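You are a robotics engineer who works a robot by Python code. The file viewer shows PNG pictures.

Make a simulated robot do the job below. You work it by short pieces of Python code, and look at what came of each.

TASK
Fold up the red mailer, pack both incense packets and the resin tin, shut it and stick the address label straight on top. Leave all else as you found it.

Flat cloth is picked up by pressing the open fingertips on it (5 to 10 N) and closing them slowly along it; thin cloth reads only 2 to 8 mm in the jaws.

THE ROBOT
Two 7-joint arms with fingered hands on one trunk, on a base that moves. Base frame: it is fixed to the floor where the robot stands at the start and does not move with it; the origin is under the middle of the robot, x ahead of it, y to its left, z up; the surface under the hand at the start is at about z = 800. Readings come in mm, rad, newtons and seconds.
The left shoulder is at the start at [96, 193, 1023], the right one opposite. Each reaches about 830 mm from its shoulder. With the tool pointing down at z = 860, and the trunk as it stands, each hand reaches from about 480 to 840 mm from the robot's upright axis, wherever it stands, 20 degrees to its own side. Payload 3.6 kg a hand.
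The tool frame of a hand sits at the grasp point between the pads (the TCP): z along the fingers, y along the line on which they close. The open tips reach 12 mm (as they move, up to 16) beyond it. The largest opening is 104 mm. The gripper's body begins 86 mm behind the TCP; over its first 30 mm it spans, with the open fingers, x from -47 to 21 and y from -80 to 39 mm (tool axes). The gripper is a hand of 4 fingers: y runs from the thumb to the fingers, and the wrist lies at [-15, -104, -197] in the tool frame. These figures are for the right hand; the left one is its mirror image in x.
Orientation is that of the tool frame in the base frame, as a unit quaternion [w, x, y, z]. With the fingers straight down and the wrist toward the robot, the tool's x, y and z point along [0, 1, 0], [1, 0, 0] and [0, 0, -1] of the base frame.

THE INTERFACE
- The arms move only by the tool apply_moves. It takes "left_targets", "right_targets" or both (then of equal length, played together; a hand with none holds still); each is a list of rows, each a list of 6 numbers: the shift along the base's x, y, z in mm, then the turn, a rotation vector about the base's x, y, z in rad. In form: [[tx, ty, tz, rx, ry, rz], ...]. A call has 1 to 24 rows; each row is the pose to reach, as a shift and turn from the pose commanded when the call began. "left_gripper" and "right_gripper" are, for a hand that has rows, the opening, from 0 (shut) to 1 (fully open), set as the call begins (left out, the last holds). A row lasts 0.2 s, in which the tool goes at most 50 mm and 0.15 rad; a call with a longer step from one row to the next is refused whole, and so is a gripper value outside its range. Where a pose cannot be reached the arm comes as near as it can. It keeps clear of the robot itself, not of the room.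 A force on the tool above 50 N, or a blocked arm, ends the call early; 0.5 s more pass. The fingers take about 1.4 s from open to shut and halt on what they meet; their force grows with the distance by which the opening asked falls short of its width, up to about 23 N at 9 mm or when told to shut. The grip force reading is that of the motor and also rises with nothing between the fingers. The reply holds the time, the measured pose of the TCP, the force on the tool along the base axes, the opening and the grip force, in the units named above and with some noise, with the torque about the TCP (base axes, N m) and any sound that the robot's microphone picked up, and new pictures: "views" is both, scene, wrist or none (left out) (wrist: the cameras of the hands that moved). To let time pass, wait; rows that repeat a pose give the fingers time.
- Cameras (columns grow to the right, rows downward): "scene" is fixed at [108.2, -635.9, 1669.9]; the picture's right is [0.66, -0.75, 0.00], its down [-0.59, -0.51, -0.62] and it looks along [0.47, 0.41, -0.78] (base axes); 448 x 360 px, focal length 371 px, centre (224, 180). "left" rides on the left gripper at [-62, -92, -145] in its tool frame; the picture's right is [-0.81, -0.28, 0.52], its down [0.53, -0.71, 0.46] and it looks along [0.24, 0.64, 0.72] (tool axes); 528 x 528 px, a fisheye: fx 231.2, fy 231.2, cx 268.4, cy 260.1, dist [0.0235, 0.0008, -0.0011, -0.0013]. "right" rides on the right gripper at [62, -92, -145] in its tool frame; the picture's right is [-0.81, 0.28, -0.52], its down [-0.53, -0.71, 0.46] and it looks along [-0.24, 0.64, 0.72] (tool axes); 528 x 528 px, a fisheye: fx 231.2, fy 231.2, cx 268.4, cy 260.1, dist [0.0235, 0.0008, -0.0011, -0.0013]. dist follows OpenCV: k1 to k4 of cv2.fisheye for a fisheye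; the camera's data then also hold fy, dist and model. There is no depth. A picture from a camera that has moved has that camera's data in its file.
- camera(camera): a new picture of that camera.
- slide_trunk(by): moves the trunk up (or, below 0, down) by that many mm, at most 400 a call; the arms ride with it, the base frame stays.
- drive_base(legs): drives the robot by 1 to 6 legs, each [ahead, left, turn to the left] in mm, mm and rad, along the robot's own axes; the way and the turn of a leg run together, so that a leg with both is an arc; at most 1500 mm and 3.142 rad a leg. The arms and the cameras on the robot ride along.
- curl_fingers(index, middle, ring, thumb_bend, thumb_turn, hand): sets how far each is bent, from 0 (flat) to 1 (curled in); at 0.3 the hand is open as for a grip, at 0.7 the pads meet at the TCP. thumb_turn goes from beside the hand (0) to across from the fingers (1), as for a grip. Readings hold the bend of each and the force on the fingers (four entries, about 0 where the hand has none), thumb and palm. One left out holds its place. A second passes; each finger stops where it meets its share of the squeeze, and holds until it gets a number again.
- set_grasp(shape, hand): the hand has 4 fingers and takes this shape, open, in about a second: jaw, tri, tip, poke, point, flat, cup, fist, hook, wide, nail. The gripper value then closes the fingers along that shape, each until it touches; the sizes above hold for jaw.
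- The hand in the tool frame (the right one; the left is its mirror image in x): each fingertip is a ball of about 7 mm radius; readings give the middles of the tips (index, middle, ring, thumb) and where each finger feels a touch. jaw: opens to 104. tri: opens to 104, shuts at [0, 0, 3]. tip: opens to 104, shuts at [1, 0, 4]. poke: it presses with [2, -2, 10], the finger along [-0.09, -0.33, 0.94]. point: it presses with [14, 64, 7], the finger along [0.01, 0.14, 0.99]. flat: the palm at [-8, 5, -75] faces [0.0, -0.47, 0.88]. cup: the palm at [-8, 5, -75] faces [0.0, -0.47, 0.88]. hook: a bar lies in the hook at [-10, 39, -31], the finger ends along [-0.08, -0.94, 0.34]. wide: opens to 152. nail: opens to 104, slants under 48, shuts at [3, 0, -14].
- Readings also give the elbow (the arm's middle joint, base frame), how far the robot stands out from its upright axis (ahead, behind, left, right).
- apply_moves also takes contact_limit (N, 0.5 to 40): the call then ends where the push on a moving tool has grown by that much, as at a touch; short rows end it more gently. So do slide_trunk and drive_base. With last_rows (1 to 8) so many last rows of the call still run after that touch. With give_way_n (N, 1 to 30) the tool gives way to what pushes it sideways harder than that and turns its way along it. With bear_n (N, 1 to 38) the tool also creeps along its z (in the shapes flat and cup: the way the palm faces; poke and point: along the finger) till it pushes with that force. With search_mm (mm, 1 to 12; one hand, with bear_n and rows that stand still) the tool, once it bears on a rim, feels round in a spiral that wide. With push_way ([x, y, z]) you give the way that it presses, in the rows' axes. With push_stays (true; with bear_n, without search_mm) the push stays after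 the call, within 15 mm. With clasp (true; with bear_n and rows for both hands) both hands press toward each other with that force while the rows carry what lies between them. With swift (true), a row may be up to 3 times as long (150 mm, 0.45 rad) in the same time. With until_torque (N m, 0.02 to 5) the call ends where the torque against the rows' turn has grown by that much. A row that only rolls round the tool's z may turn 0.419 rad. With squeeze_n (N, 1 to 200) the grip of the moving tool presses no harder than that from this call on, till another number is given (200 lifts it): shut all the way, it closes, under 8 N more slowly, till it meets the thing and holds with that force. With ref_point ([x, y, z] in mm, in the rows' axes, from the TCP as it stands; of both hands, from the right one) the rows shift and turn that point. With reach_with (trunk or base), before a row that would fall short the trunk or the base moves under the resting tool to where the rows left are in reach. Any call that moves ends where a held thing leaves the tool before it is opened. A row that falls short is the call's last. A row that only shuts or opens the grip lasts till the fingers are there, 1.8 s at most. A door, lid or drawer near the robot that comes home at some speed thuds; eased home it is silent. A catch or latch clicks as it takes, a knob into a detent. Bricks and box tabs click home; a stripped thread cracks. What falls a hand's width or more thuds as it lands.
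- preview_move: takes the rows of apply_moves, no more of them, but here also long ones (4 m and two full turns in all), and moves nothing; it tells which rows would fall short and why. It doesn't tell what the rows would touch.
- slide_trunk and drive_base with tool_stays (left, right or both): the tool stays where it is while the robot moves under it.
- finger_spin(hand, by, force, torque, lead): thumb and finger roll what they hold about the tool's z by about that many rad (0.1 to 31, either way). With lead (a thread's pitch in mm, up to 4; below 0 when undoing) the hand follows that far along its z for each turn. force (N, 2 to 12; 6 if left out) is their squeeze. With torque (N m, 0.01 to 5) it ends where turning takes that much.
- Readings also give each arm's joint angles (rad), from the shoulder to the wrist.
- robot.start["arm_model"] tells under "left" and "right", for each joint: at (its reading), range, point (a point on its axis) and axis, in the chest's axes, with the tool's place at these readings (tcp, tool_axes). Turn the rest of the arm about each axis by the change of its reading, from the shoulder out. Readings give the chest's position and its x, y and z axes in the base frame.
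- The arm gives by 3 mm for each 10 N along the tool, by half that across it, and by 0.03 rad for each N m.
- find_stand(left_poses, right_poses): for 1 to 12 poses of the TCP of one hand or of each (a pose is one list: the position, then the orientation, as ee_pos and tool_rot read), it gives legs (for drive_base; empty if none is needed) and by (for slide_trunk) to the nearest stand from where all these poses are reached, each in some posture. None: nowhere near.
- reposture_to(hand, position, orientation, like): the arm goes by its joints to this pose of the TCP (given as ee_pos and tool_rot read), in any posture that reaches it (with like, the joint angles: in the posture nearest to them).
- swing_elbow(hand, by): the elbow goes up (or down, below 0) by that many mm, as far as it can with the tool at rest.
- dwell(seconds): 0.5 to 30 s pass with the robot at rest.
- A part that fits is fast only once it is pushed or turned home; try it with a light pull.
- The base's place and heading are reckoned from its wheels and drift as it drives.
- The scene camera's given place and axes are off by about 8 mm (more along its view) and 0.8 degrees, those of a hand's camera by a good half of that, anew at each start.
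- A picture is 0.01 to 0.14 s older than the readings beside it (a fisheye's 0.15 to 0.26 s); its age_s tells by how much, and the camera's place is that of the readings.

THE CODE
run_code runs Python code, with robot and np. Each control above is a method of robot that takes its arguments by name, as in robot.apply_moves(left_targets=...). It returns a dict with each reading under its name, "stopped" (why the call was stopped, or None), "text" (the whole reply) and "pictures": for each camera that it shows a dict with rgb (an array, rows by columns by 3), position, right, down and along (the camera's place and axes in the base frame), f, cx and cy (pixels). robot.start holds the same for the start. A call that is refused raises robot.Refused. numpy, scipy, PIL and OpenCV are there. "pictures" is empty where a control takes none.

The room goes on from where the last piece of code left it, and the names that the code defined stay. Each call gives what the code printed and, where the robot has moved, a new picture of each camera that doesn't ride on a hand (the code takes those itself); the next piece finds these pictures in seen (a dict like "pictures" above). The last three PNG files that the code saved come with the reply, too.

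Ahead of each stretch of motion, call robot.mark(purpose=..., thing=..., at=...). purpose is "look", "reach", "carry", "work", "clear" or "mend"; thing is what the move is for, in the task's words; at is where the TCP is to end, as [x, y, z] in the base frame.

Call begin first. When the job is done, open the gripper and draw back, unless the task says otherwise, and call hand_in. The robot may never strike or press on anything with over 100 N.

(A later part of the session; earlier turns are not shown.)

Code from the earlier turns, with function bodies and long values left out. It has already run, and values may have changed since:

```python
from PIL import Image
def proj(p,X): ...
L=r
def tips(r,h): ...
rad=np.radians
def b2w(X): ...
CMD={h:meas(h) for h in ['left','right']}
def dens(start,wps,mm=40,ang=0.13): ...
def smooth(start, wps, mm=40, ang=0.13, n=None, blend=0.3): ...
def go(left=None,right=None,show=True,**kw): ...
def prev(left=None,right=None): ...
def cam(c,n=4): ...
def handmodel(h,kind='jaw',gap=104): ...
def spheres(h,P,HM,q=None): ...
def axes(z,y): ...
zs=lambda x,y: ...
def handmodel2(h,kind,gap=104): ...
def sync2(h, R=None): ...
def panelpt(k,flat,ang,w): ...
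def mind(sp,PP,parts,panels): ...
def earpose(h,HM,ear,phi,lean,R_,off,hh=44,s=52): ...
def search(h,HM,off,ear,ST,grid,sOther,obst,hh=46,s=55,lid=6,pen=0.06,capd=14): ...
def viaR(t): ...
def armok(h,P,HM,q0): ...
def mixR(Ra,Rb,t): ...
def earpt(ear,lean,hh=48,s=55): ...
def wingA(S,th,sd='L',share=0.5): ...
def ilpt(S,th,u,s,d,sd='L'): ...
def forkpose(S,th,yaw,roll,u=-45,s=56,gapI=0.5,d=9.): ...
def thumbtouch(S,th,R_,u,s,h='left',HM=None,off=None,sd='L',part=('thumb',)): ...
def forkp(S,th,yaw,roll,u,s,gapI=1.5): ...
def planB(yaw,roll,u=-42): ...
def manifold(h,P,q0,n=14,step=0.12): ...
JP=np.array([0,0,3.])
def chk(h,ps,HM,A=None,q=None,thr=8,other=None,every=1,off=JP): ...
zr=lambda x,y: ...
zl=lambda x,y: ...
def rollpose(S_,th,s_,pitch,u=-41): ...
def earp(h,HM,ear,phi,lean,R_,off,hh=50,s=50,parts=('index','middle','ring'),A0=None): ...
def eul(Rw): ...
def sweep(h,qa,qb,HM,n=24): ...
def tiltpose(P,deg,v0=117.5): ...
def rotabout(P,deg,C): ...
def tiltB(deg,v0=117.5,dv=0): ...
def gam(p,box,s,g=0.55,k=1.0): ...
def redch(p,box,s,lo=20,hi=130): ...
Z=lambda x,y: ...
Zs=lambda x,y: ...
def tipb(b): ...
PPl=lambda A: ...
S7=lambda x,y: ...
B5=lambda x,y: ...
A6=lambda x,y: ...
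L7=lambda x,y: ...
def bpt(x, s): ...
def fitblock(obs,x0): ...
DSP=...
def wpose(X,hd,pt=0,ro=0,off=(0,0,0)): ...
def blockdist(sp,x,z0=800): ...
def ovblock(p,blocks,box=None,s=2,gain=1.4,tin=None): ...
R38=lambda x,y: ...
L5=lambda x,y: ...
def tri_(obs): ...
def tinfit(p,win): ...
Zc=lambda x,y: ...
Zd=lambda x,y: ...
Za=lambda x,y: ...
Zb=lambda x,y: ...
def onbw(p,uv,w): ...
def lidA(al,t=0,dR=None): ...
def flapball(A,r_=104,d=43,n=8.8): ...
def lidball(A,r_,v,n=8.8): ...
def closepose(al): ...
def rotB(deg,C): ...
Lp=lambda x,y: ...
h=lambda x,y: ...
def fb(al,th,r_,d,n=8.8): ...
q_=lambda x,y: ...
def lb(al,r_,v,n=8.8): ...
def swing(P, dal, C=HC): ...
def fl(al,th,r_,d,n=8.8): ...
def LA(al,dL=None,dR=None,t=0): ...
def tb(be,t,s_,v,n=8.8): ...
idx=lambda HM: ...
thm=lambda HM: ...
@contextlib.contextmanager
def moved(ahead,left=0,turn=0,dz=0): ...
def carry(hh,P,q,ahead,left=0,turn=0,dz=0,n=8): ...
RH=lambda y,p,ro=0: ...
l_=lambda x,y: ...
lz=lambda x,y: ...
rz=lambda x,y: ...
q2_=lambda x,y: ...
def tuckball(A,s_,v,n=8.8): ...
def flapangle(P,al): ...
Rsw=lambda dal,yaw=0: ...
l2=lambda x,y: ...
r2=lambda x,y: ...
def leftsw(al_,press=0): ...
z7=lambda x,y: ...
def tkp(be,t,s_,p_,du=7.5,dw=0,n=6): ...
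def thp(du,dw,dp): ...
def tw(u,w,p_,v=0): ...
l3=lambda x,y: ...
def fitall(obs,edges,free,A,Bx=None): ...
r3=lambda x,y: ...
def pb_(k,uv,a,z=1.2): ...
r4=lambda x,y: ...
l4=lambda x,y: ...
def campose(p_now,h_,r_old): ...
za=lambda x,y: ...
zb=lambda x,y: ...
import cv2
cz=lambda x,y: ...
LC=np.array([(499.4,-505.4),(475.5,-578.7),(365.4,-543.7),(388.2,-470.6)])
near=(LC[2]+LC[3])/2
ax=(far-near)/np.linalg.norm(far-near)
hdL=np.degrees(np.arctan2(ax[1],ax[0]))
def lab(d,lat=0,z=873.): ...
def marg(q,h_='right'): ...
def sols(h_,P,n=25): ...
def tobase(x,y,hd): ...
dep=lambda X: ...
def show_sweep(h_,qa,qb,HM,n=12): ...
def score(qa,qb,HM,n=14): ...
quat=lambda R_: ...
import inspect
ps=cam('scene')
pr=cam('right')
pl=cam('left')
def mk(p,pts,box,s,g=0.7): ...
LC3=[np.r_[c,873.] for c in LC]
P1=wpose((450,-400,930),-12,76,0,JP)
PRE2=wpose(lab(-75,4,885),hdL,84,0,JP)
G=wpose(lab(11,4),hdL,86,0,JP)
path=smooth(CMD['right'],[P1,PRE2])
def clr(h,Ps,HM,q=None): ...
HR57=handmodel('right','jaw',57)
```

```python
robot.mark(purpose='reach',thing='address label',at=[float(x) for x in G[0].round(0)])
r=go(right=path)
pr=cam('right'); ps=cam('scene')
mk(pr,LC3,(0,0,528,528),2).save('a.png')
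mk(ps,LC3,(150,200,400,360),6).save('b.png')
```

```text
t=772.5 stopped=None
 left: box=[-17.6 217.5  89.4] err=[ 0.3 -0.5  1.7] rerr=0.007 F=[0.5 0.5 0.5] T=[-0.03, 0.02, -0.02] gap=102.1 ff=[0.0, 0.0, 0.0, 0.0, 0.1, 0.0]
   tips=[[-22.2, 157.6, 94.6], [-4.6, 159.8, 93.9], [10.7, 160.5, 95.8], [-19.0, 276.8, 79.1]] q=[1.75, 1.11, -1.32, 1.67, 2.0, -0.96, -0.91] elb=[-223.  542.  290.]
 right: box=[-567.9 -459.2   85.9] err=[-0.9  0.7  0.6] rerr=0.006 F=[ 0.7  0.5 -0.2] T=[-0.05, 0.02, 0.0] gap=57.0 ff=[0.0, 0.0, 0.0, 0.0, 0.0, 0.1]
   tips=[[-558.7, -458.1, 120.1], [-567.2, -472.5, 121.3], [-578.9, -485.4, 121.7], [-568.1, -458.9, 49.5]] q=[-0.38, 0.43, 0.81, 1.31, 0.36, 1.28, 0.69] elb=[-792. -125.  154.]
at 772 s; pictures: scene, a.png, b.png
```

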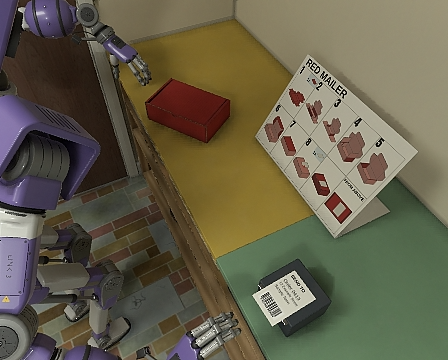

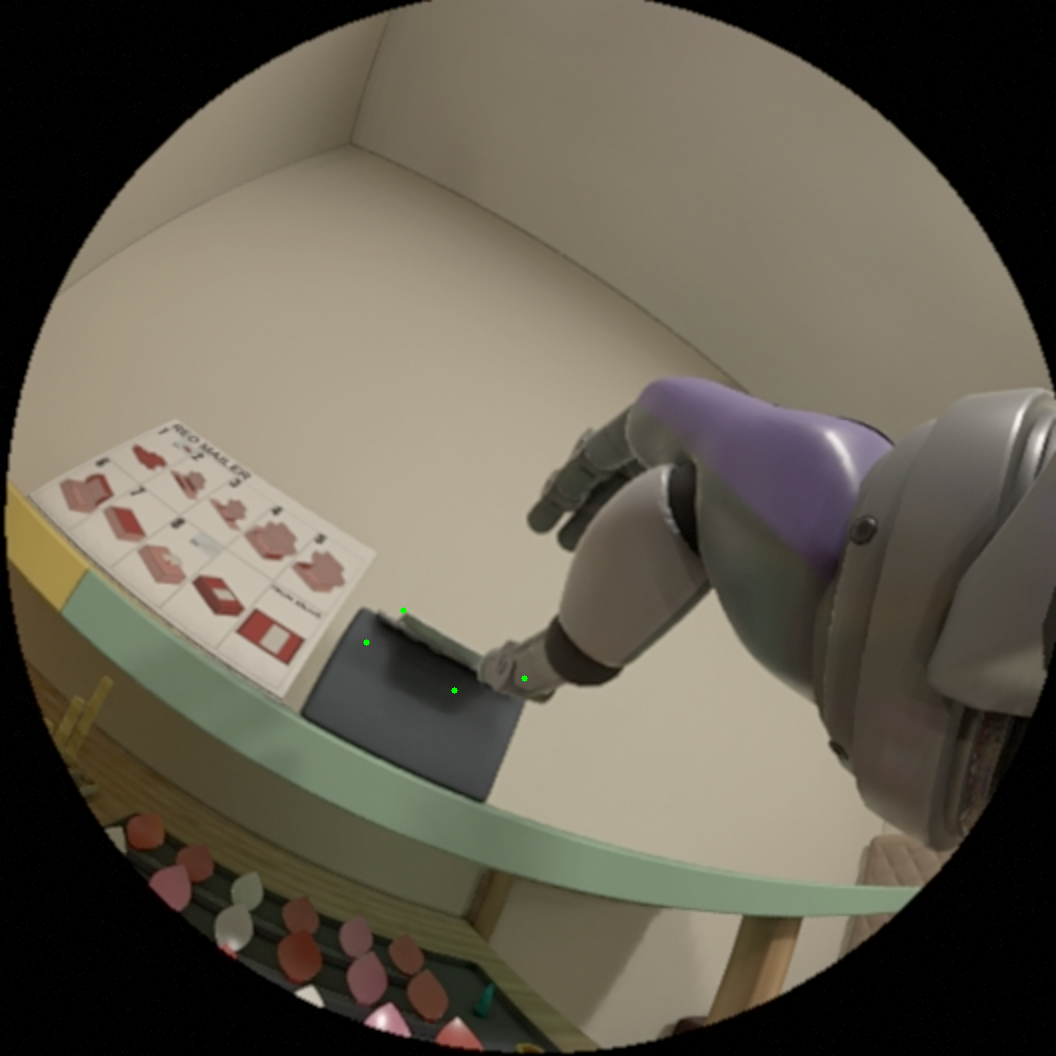

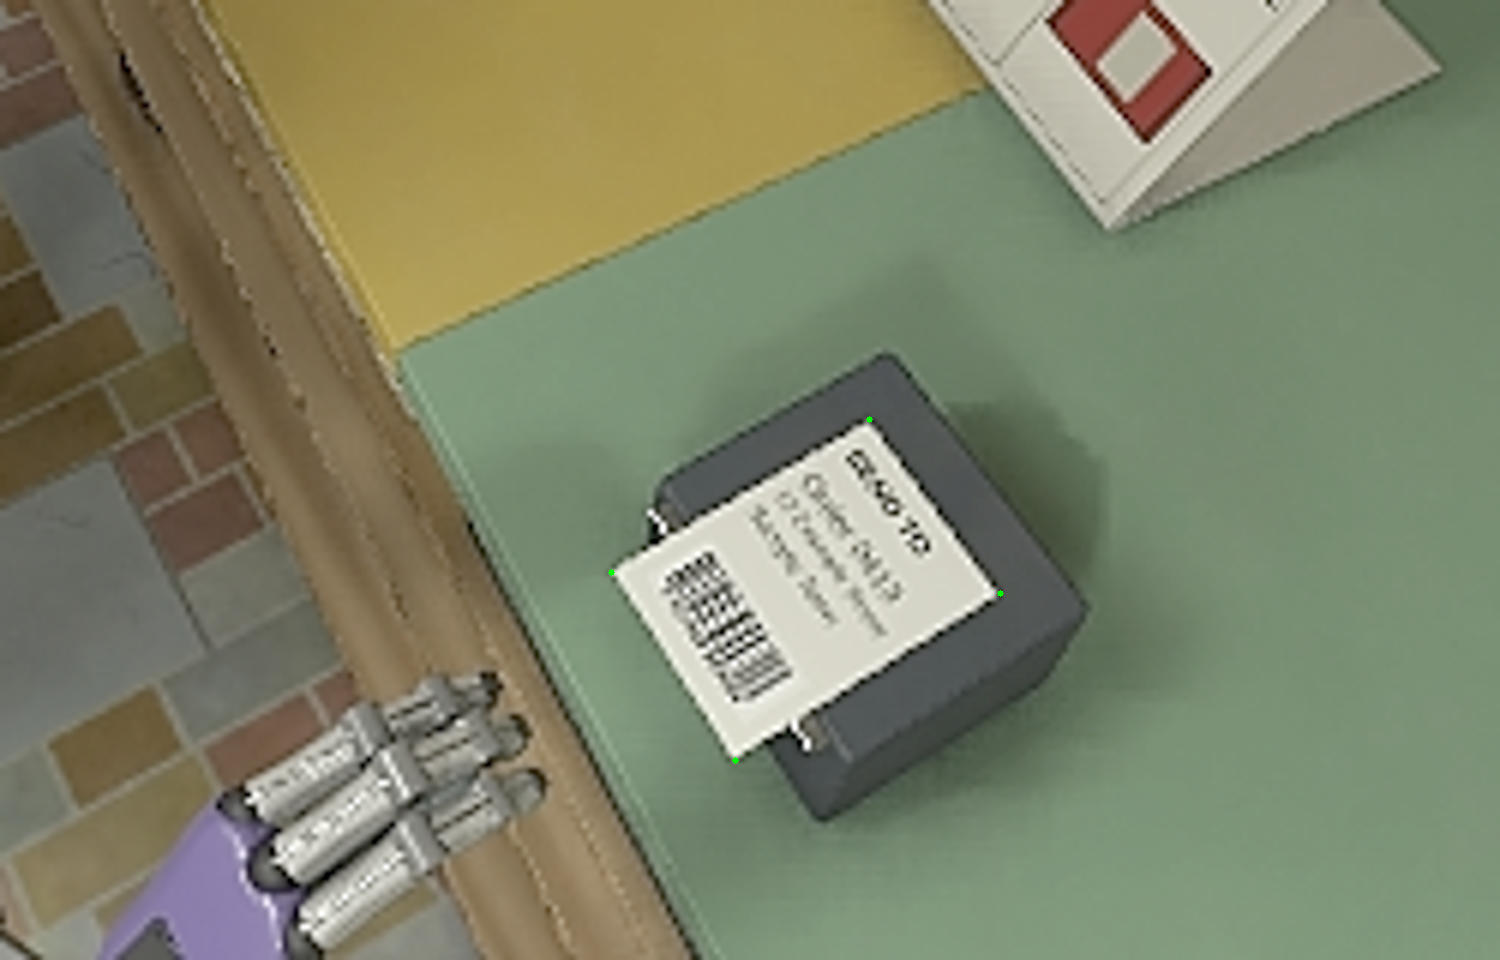

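```python
def dspc():
    c,s=np.cos(DSP[2]),np.sin(DSP[2]); out=[]
    for a in (-1,1):
        for b in (-1,1):
            for z in (800,800+DSP[5]):
                out.append((DSP[0]+a*DSP[3]/2*c-b*DSP[4]/2*s, DSP[1]+a*DSP[3]/2*s+b*DSP[4]/2*c, z))
    return out
pr=cam('right',8)
mk(pr,LC3+dspc()[:4]+list(tips(L,'right')),(140,240,300,410),8,0.55).save('a.png')
mk(ps,list(tips(L,'right')),(190,290,290,360),12).save('b.png')
print(tips(L,'right'), pr['position'])
```

```text
[[ 311.2858 -476.2788  920.0556]
 [ 306.2549 -492.2068  921.3128]
 [ 297.7011 -507.3274  921.7233]
 [ 302.349  -479.1093  849.4522]] [ 175.9805 -376.7732  800.3372]
at 772 s; pictures: a.png, b.png
```

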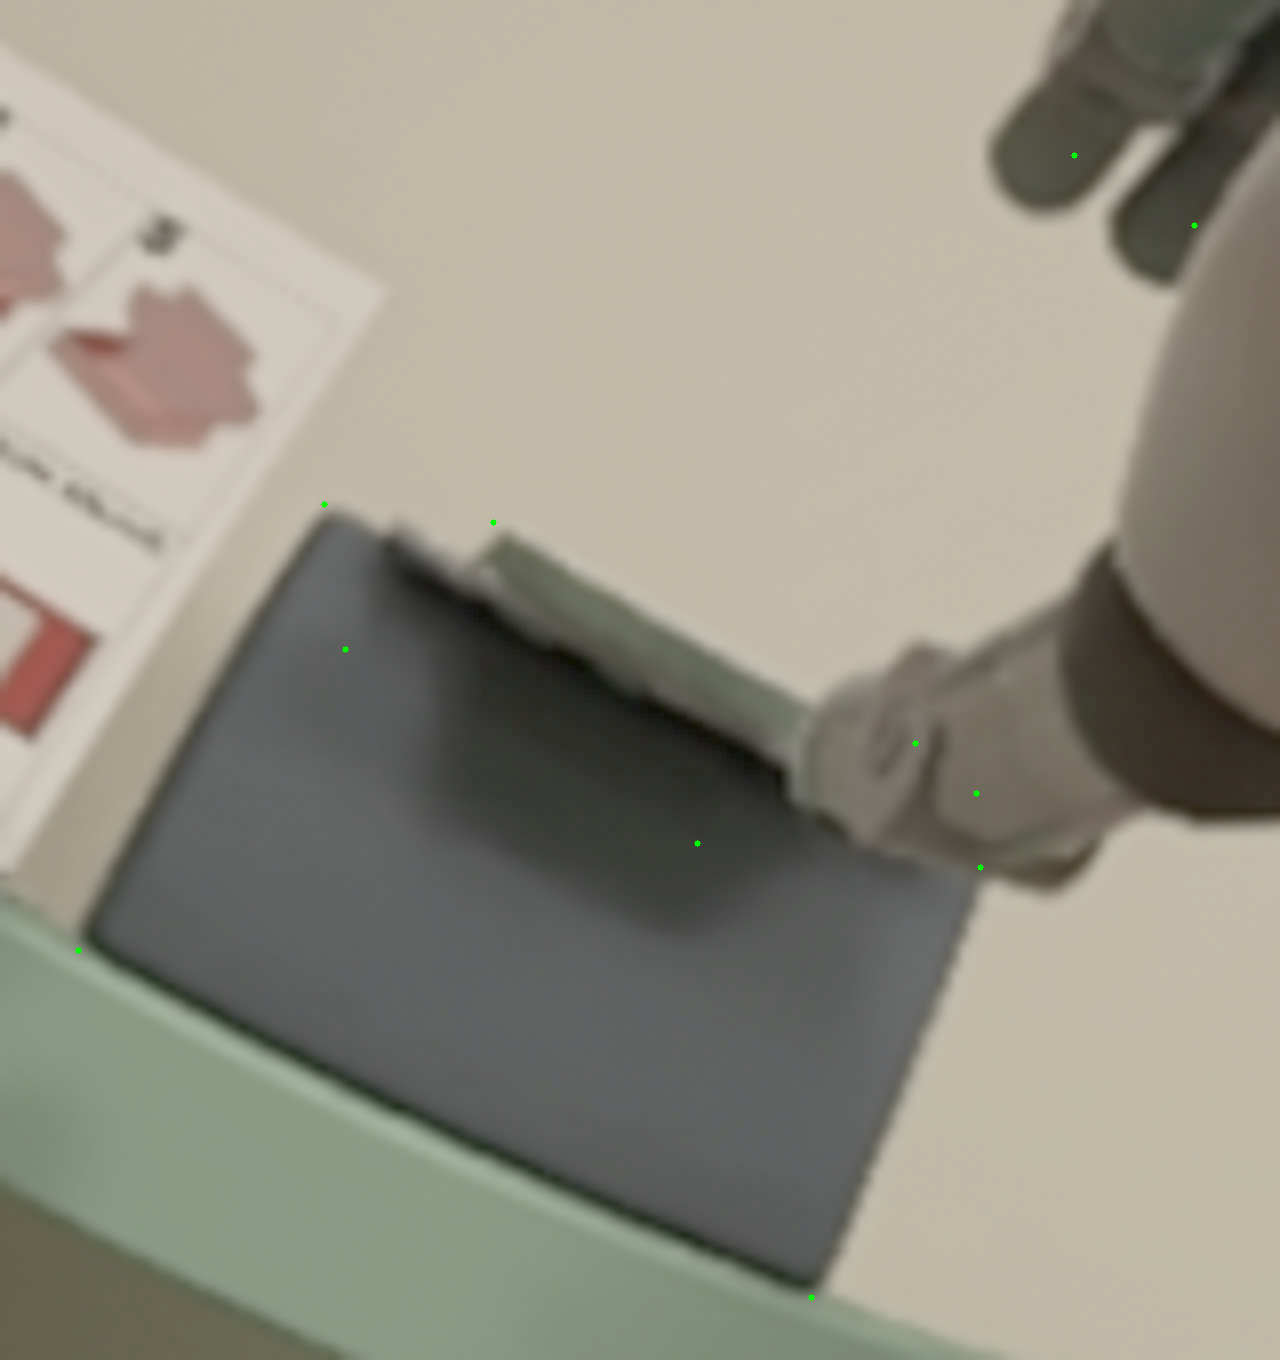

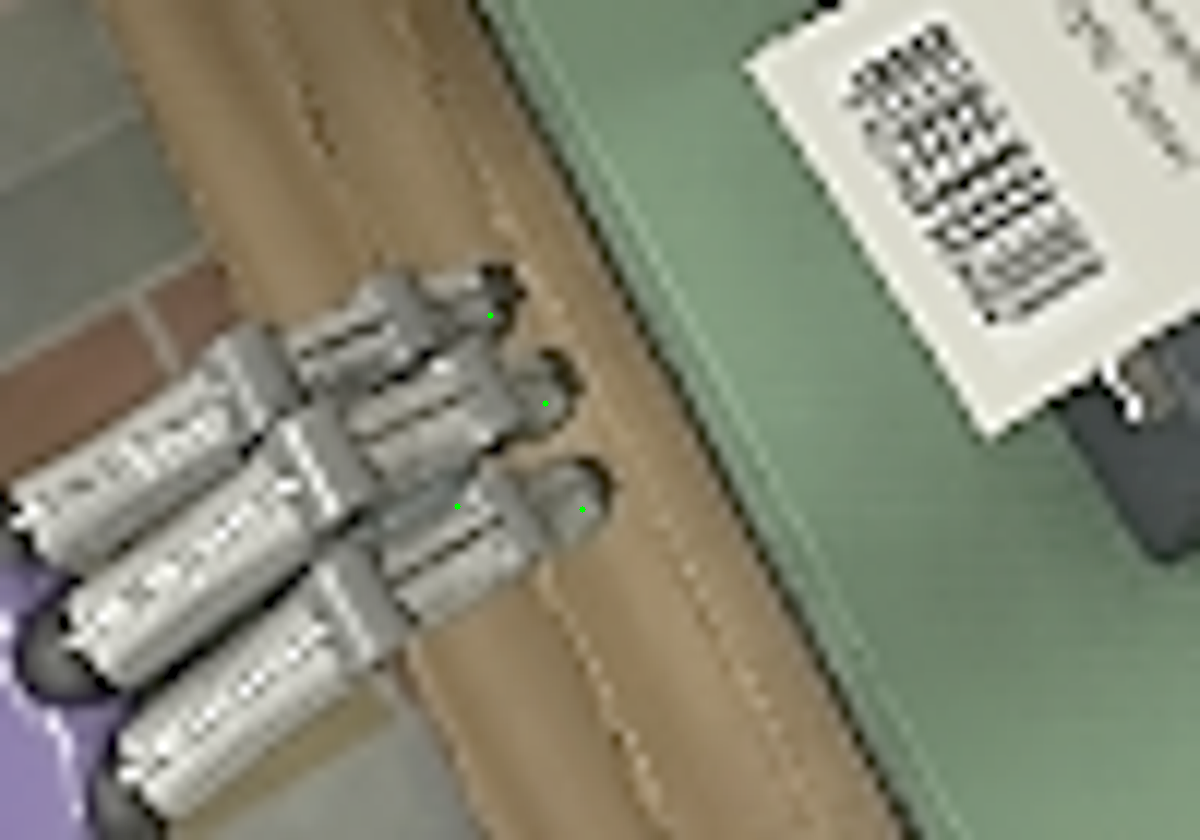

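```python
X,e=tri_([(pr,np.array([202.6,305.8])),(ps,np.array([190+745/12-0.5,290+65/12-0.5]))]); Xw=b2w(X); print(Xw,e, LC3[3])
G=wpose(lab(11,3,872.5),hdL,86,0,JP)
r=go(right=smooth(CMD['right'],[wpose(lab(-25,3,874),hdL,86,0,JP),G],mm=22),right_gripper=0.3,contact_limit=3)
pr=cam('right',6); ps=cam('scene')
mk(pr,LC3+list(tips(L,'right')),(140,200,340,400),7,0.55).save('a.png')
mk(ps,list(tips(L,'right')),(220,260,340,350),12).save('b.png')
```

```text
[ 388.0411 -472.1566  873.    ] 0.5 [ 388.2 -470.6  873. ]
t=776.4 stopped=None
 left: box=[-17.6 217.6  89.4] err=[ 0.4 -0.4  1.7] rerr=0.007 F=[-0.6 -0.3 -0.5] T=[0.0, -0.04, 0.02] gap=102.1 ff=[0.0, 0.0, 0.1, 0.0, 0.0, 0.0]
   tips=[[-22.2, 157.7, 94.6], [-4.6, 159.9, 93.9], [10.7, 160.6, 95.8], [-19.0, 276.9, 79.1]] q=[1.75, 1.11, -1.32, 1.67, 2.0, -0.96, -0.91] elb=[-223.  542.  290.]
 right: box=[-491.5 -503.9   73. ] err=[1.8 0.5 0.3] rerr=0.005 F=[ 0.4  0.2 -0.6] T=[0.0, 0.03, 0.01] gap=31.2 ff=[0.0, 0.1, 0.0, 0.1, 0.1, 0.0]
   tips=[[-483.9, -501.4, 94.9], [-492.7, -516.9, 95.9], [-503.8, -528.5, 96.0], [-490.9, -504.5, 48.5]] q=[-0.14, 0.56, 0.71, 1.18, 0.33, 1.22, 0.64] elb=[-743. -172.  122.]
at 776 s; pictures: scene, a.png, b.png
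```

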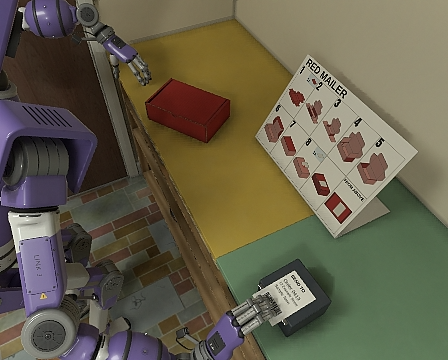

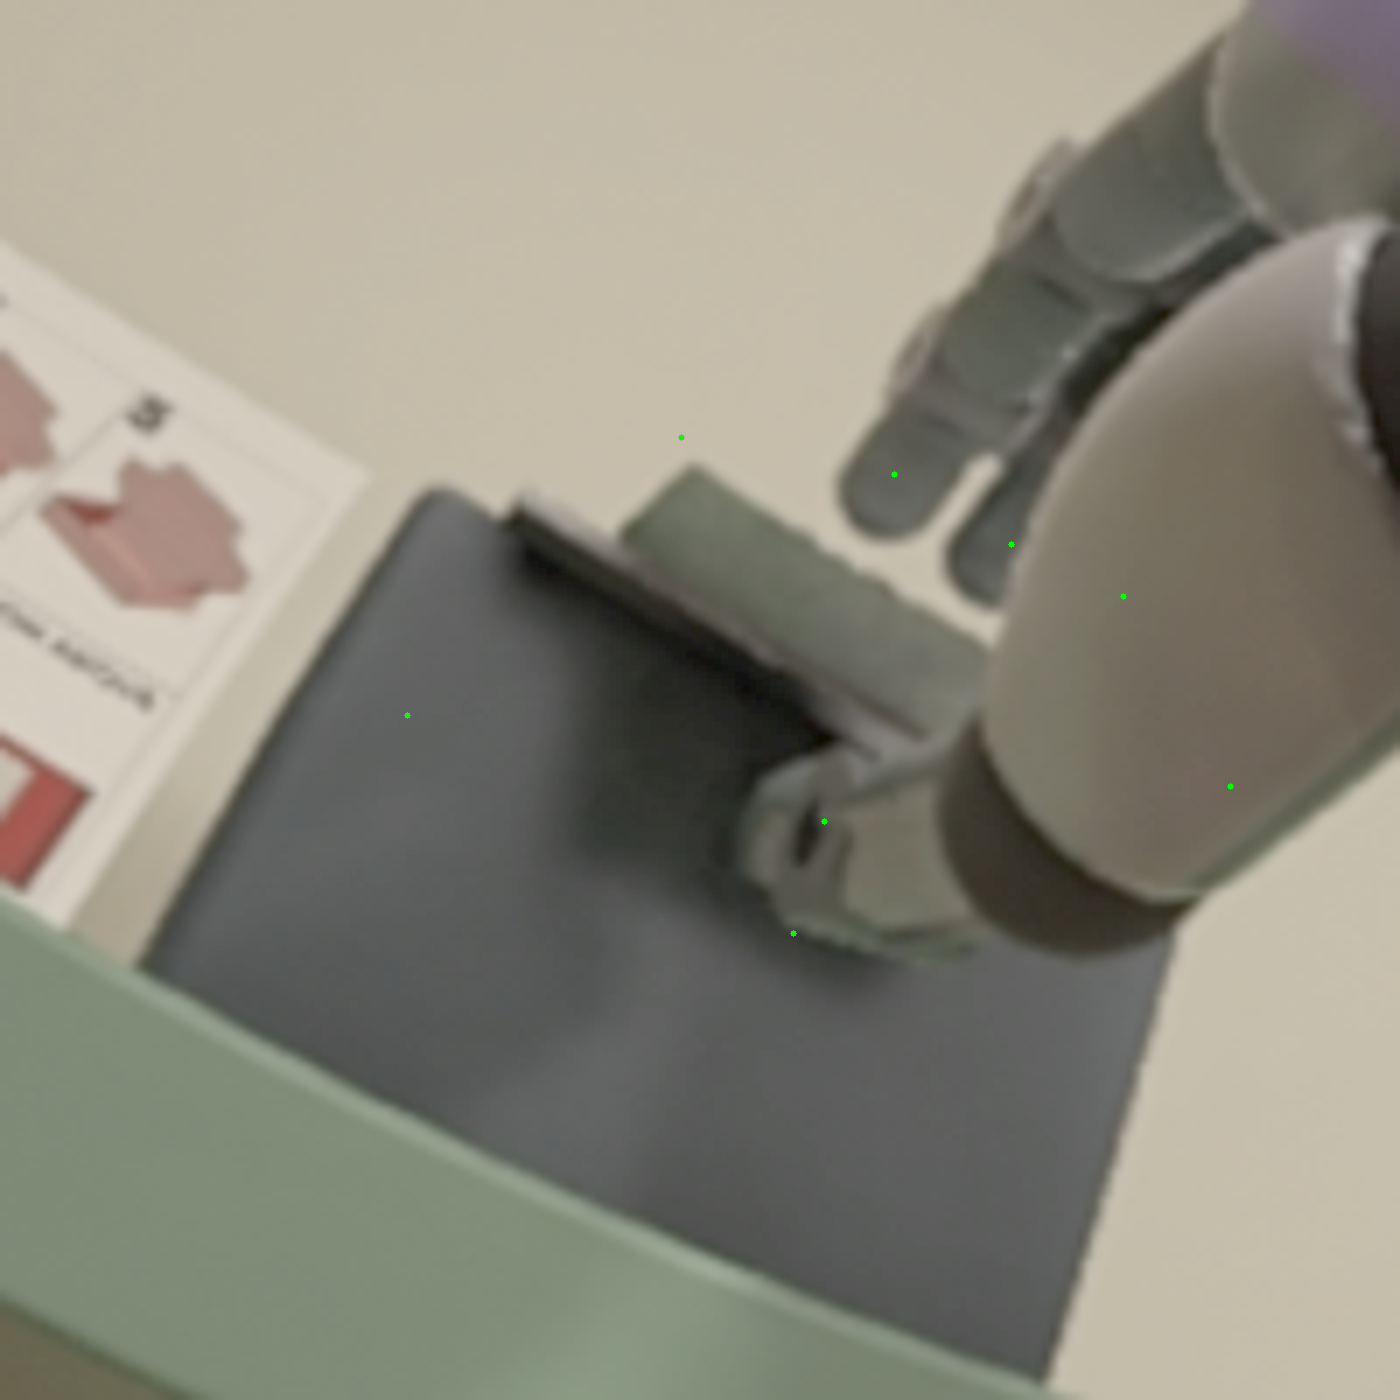

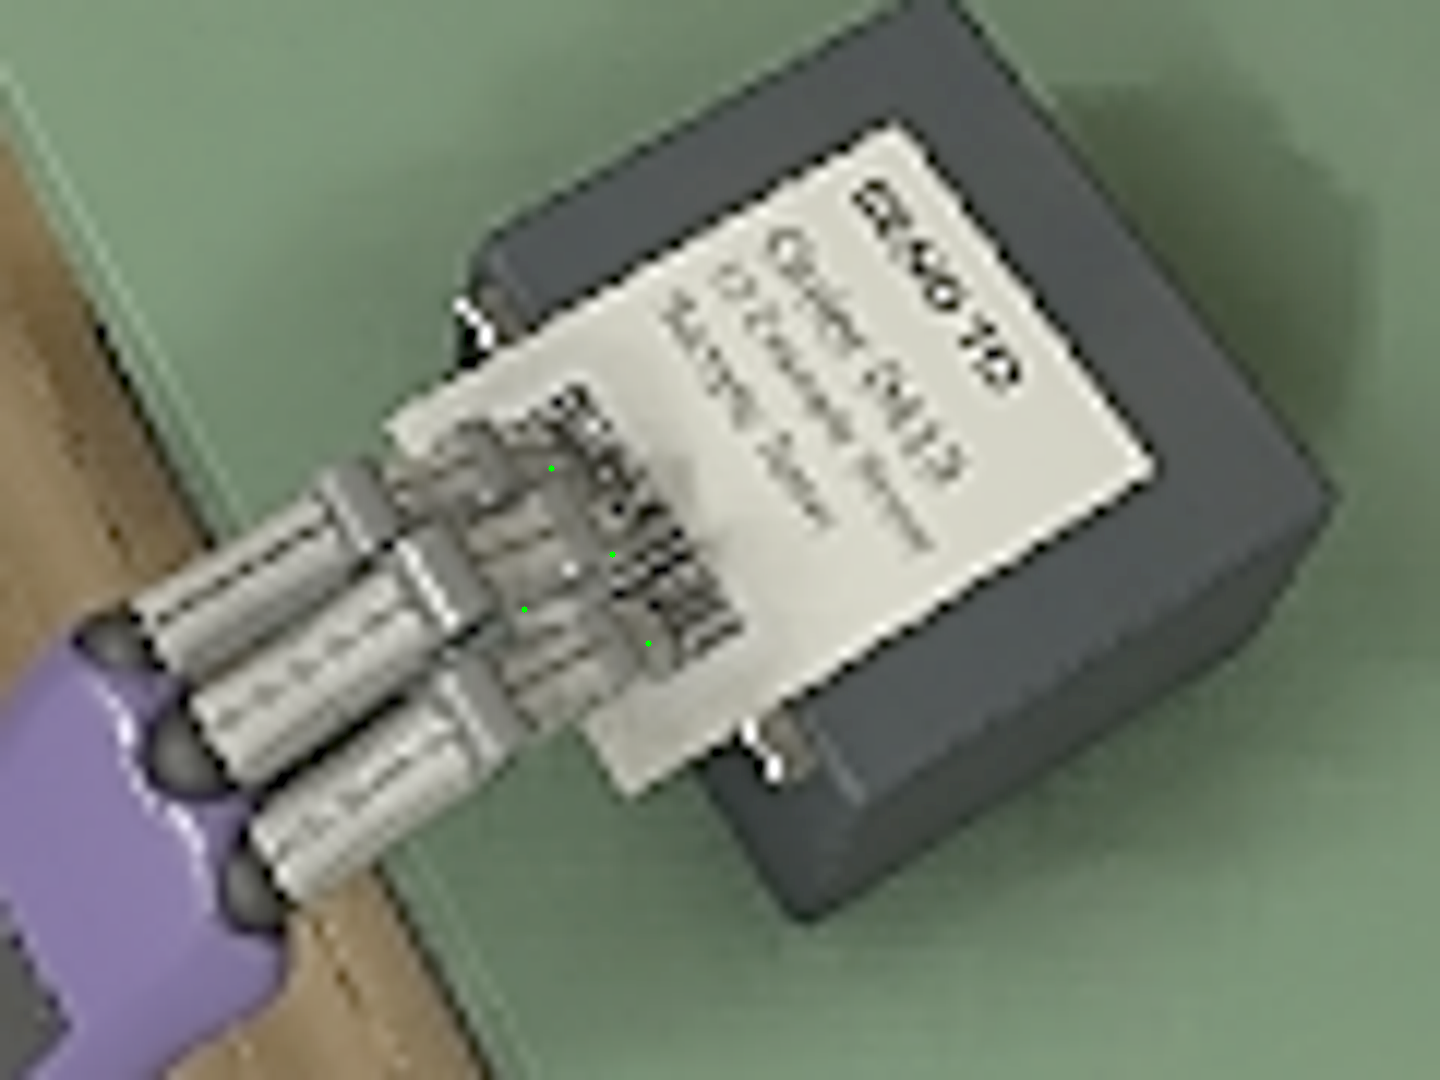

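```python
X,e=tri_([(pr,np.array([238.8,265.6])),(ps,np.array([220+385/12-0.5,260+425/12-0.5]))]); Xw=b2w(X); print(Xw,e, LC3[3])
pr0=pr; ps0=ps
G=wpose(lab(11,3,872),hdL,86,0,JP)
r=go(right=[G]*2,right_gripper=0.0,squeeze_n=14)
print(r['text'][:1500])
pr=cam('right',6); ps=cam('scene')
mk(pr,LC3+list(tips(L,'right')),(140,200,340,400),7,0.55).save('a.png')
mk(ps,LC3+list(tips(L,'right')),(220,260,340,350),12).save('b.png')
```

```text
[ 388.145  -473.0562  871.8   ] 1.0 [ 388.2 -470.6  873. ]
t=778.3 stopped=None
 left: box=[-17.7 217.8  89.4] err=[ 0.3 -0.2  1.7] rerr=0.008 F=[-0.2 -0.4 -0.5] T=[0.0, -0.01, 0.0] gap=102.1 ff=[0.1, 0.1, 0.1, 0.1, 0.0, 0.0]
   tips=[[-22.2, 157.9, 94.6], [-4.7, 160.1, 93.8], [10.6, 160.8, 95.6], [-19.0, 277.2, 79.2]] q=[1.75, 1.11, -1.32, 1.67, 2.0, -0.96, -0.91] elb=[-223.  542.  290.]
 right: box=[-491.7 -504.2   73.8] err=[1.6 0.1 1.6] rerr=0.005 F=[ 0.4 -0.2  4.4] T=[-0.07, -0.05, -0.02] gap=0.0 ff=[7.0, 5.6, 1.0, 0.0, 9.5, 0.1]
   tips=[[-484.4, -500.7, 79.1], [-492.7, -516.3, 80.6], [-505.7, -528.6, 80.0], [-490.5, -504.8, 69.6]] q=[-0.14, 0.56, 0.71, 1.18, 0.33, 1.22, 0.64] elb=[-743. -172.  122.]
 | right_touch: [[5.5, 2.5, 4.6], [-10.7, 1.3, 4.5], [-26.7, 1.7, 0.8], [0.3, 0.7, 2.5]]
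time: 778.3
left_ee_pos: [687.4, 303.6, 889.4]
left_tool_rot: [0.066, 0.99, 0.127, 0.007]
left_contact_force: [-0.1, -0.4, -0.5]
left_wrist_torque: [0.0, -0.01, 0.0]
left_finger_gap: 102.1
left_gripper_force: 0.1
left_shape: jaw
left_bend: [0.3, 0.3, 0.3, 0.3, 0.97]
left_finger forces: [0.1, 0.1, 0.1, 0.1, 0.0, 0.0]
left_fingertips: [[-6.3, 59.9, 2.8], [11.3, 58.1, 3.3], [26.6, 58.1, 1.4], [0.4, -60.2, 2.3]]
left_joint angles: [1.749, 1.11, -1.325, 1.672, 2.0, -0.962, -0.911]
left_elbow: [414.9, 573.6, 1089.7]
right_ee_pos: [386.9, -506.2, 873.8]
right_tool_rot: [0.551, 0.588, 0.432, 0.405]
right_contact_force: [0.4, -0.1, 4.4]
right_wrist_torque: [-0.07, -0.05, -0.02]
right_finger_gap: 0.0
right_gripper_force: 14.0
right_shape: jaw
right_bend: [0.7, 0.7, 0.7, 0.71, 1.0]
right_finger forces: [7.0, 5.6, 1.0, 0.0, 9.5, 0.1]
right_fingertips: [[6.8, 5.6, 4.2], [-10.9, 7.1, 4.8], [-28.1, 6.2, -0.2], [0.1, -4.1, 1.6]]
right_touch: [[5.5, 2.5, 4.6], [-10.7, 1.3, 4.5], [-26.7, 1.7, 0.8], [0.3, 0.7, 2.5]]
right_joint angles: [-0.141, 0.555, 0.71, 1.176, 0.333, 1.222, 0.644]
right_elbow: [67.2, -238.6, 922.3]
right joints allow a turn about the tool's z of: [4.189, -3.142]
trunk travel left (down, up): [-372.0, 164.0]
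robot x, y, heading: [157.0, 131.8, -0.066]
stands out: [574.0, 267.0, 528.0, 657.0]
chest position: [215.3, 126.4, 1148.3]
chest axes: [[0.8619, -0.0551, -0.504], [0.0636, 0.998, -0.0003], [0.503, -0.0318, 0.8637]]
at 778 s; pictures: scene, a.png, b.png
```

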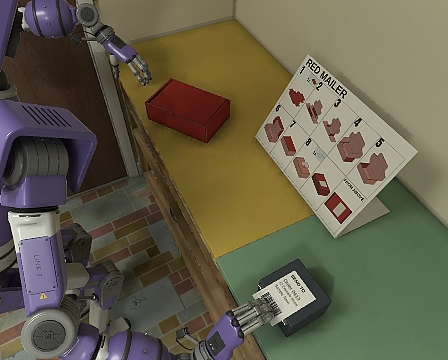

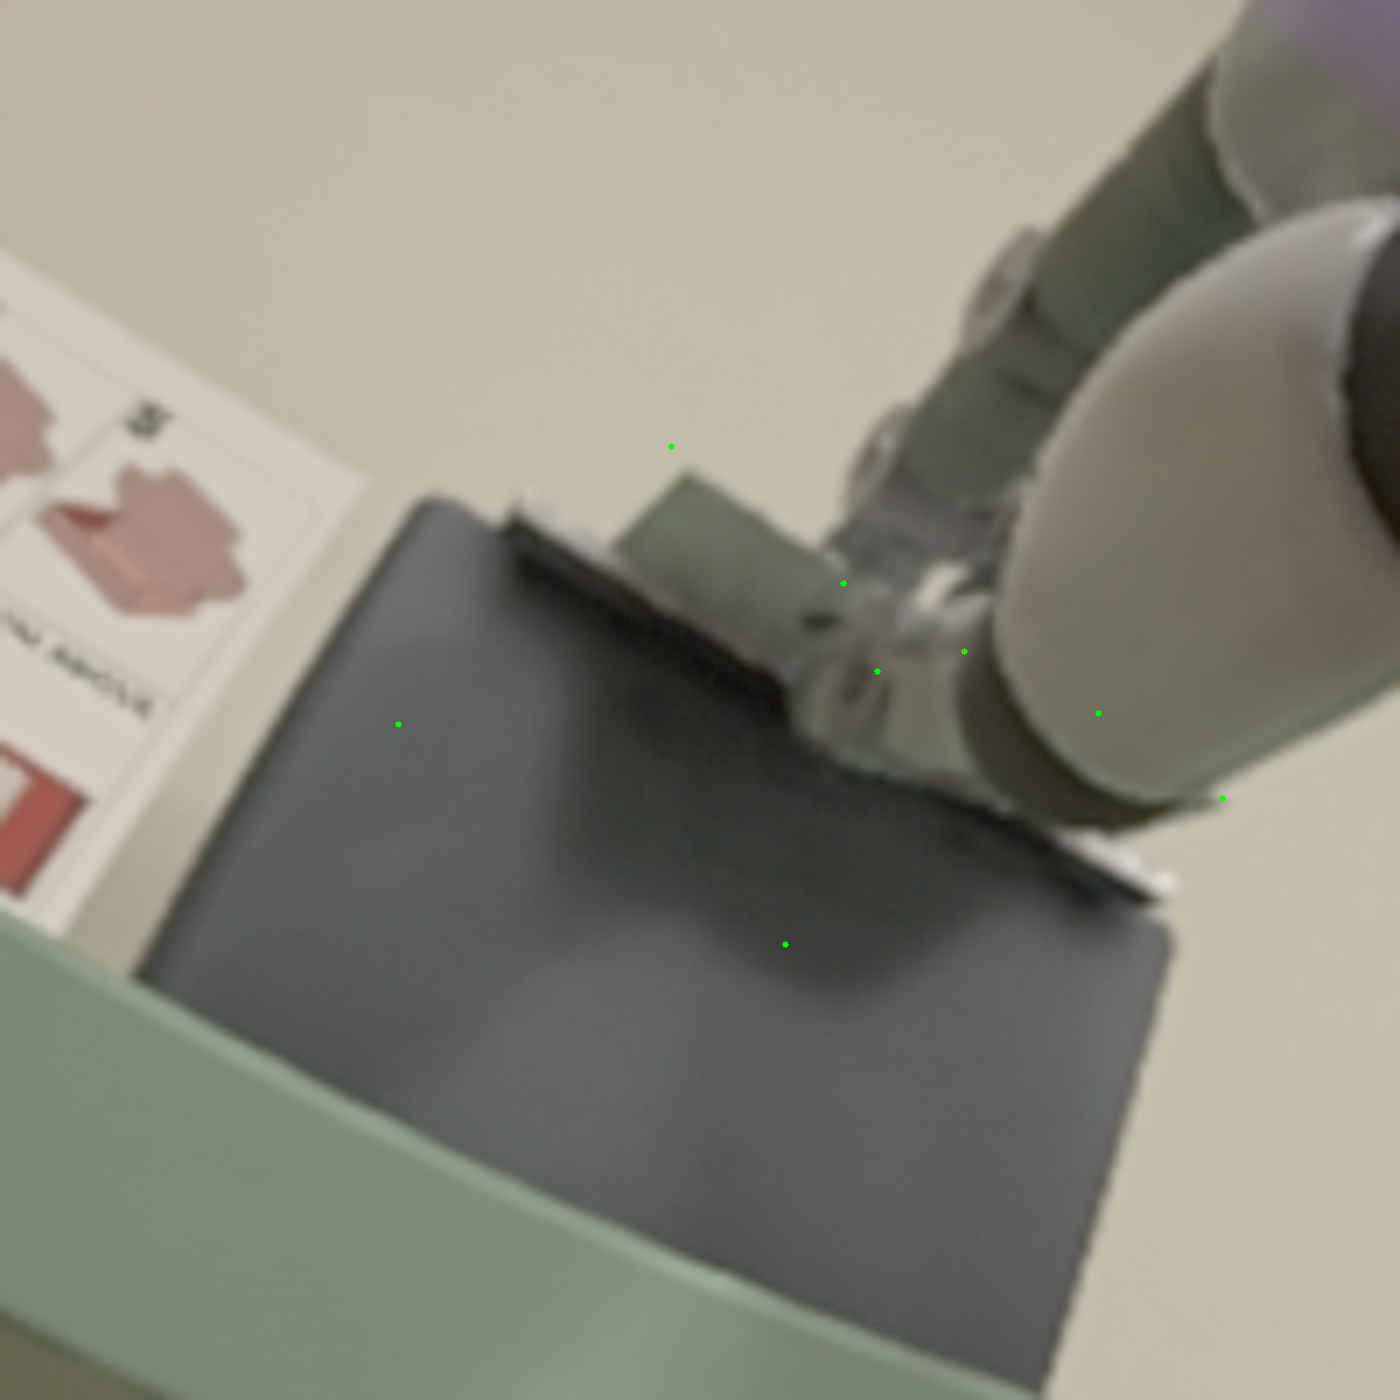

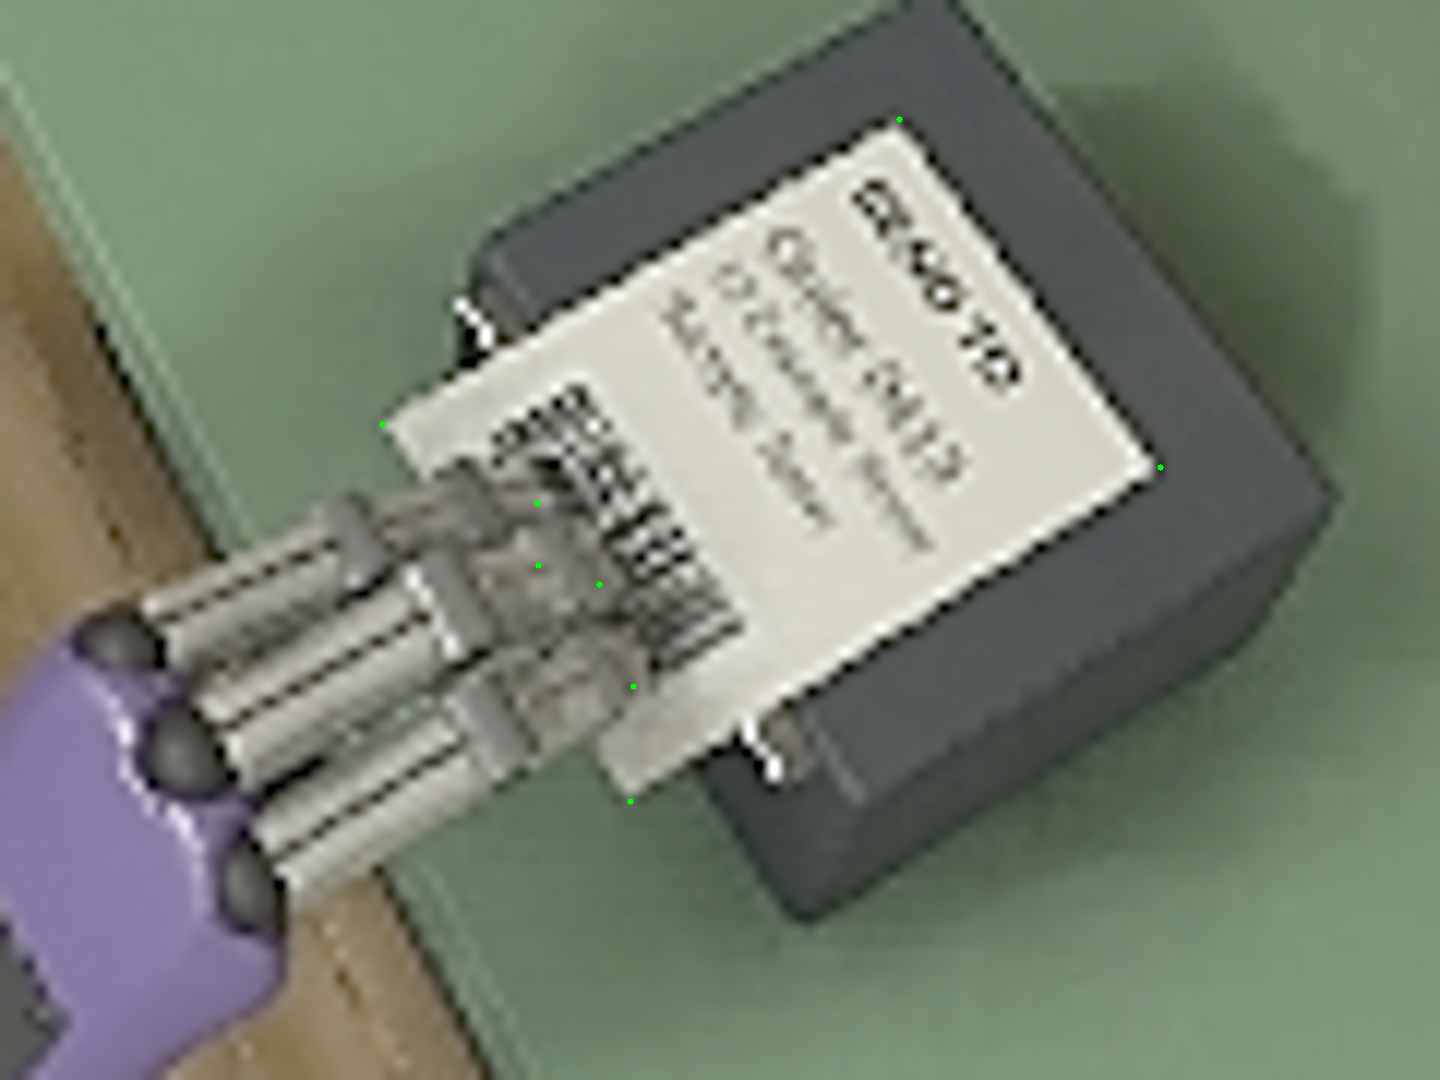

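```python
robot.mark(purpose='work',thing='address label',at=[float(x) for x in lab(-14,3,884).round(0)])
rows_=[wpose(lab(11-d,3,z),hdL,86,0,JP) for d,z in [(1,874),(4,875),(8,877),(13,879),(19,881.5),(25,884)]]
r=go(right=rows_,contact_limit=8)
print(r['text'][:300]); print({k:r[k] for k in r if 'sound' in k})
pr=cam('right',6); ps=cam('scene')
mk(pr,LC3+list(tips(L,'right')),(140,200,340,400),7,0.55).save('a.png')
mk(ps,LC3+list(tips(L,'right')),(220,260,340,350),12).save('b.png')
```

```text
t=779.6 stopped=stopped in row 4 (right hand): the force on the tool changed by as much as was asked; the commanded pose now lies on the row's line, as far along as the tool got
 left: box=[-17.4 217.5  89.3] err=[ 0.5 -0.5  1.6] rerr=0.009 F=[ 0.2 -0.3 -0.7] T=[-0.01, 0.0, -0.02] gap=102.1 ff=[0.0, 0.0, 0.1, 0.0, 0.1, 0.0]
   tips=[[-22.0, 157.5, 94.4], [-4.4, 159.8, 93.6], [10.9, 160.5, 95.5], [-18.8, 276.8, 79.2]] q=[1.75, 1.11, -1.32, 1.67, 2.0, -0.96, -0.91] elb=[-223.  542.  290.]
 right: box=[-491.8 -504.9   74.2] err=[0. 0. 0.] rerr=0.000 F=[ 2.5 -2.9  2. ] T=[-0.04, 0.01, 0.01] gap=0.0 ff=[6.5, 5.0, 1.3, 0.0, 11.1, 0.1]
   tips=[[-484.6, -500.5, 78.3], [-493.0, -517.3, 79.7], [-506.1, -529.6, 79.9], [-489.4, -504.7, 69.4]] q=[-0.15, 0.55, 0.72, 1.19, 0.34, 1.22, 0.65] elb=[-744. -171.  127.]
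 | right_touch: [[7.6, 0.0, 3.2], [-10.9, 0.7, 4.4], [-27.8, 0.3, 1.5], [0.9, 0.0, 1.6]]
 | stopped in row 4 (right hand): the force on the tool changed by as much as was asked; the commanded pose now lies on the row's line, as far along as the tool got
time: 779.6
left_ee_pos: [687.7, 303.3, 889.3]
left_tool_rot: [0.065, 0.99, 0.127, 0.008]
left_contact_force: [0.3, -0.2, -0.7]
left_wrist_torque: [-0.01, 0.0, -0.02]
left_finger_gap: 102.1
left_gripper_force: 0.1
left_shape: jaw
left_bend: [0.3, 0.3, 0.3, 0.3, 0.97]
left_finger forces: [0.0, 0.0, 0
{}
at 780 s; pictures: scene, a.png, b.png
```

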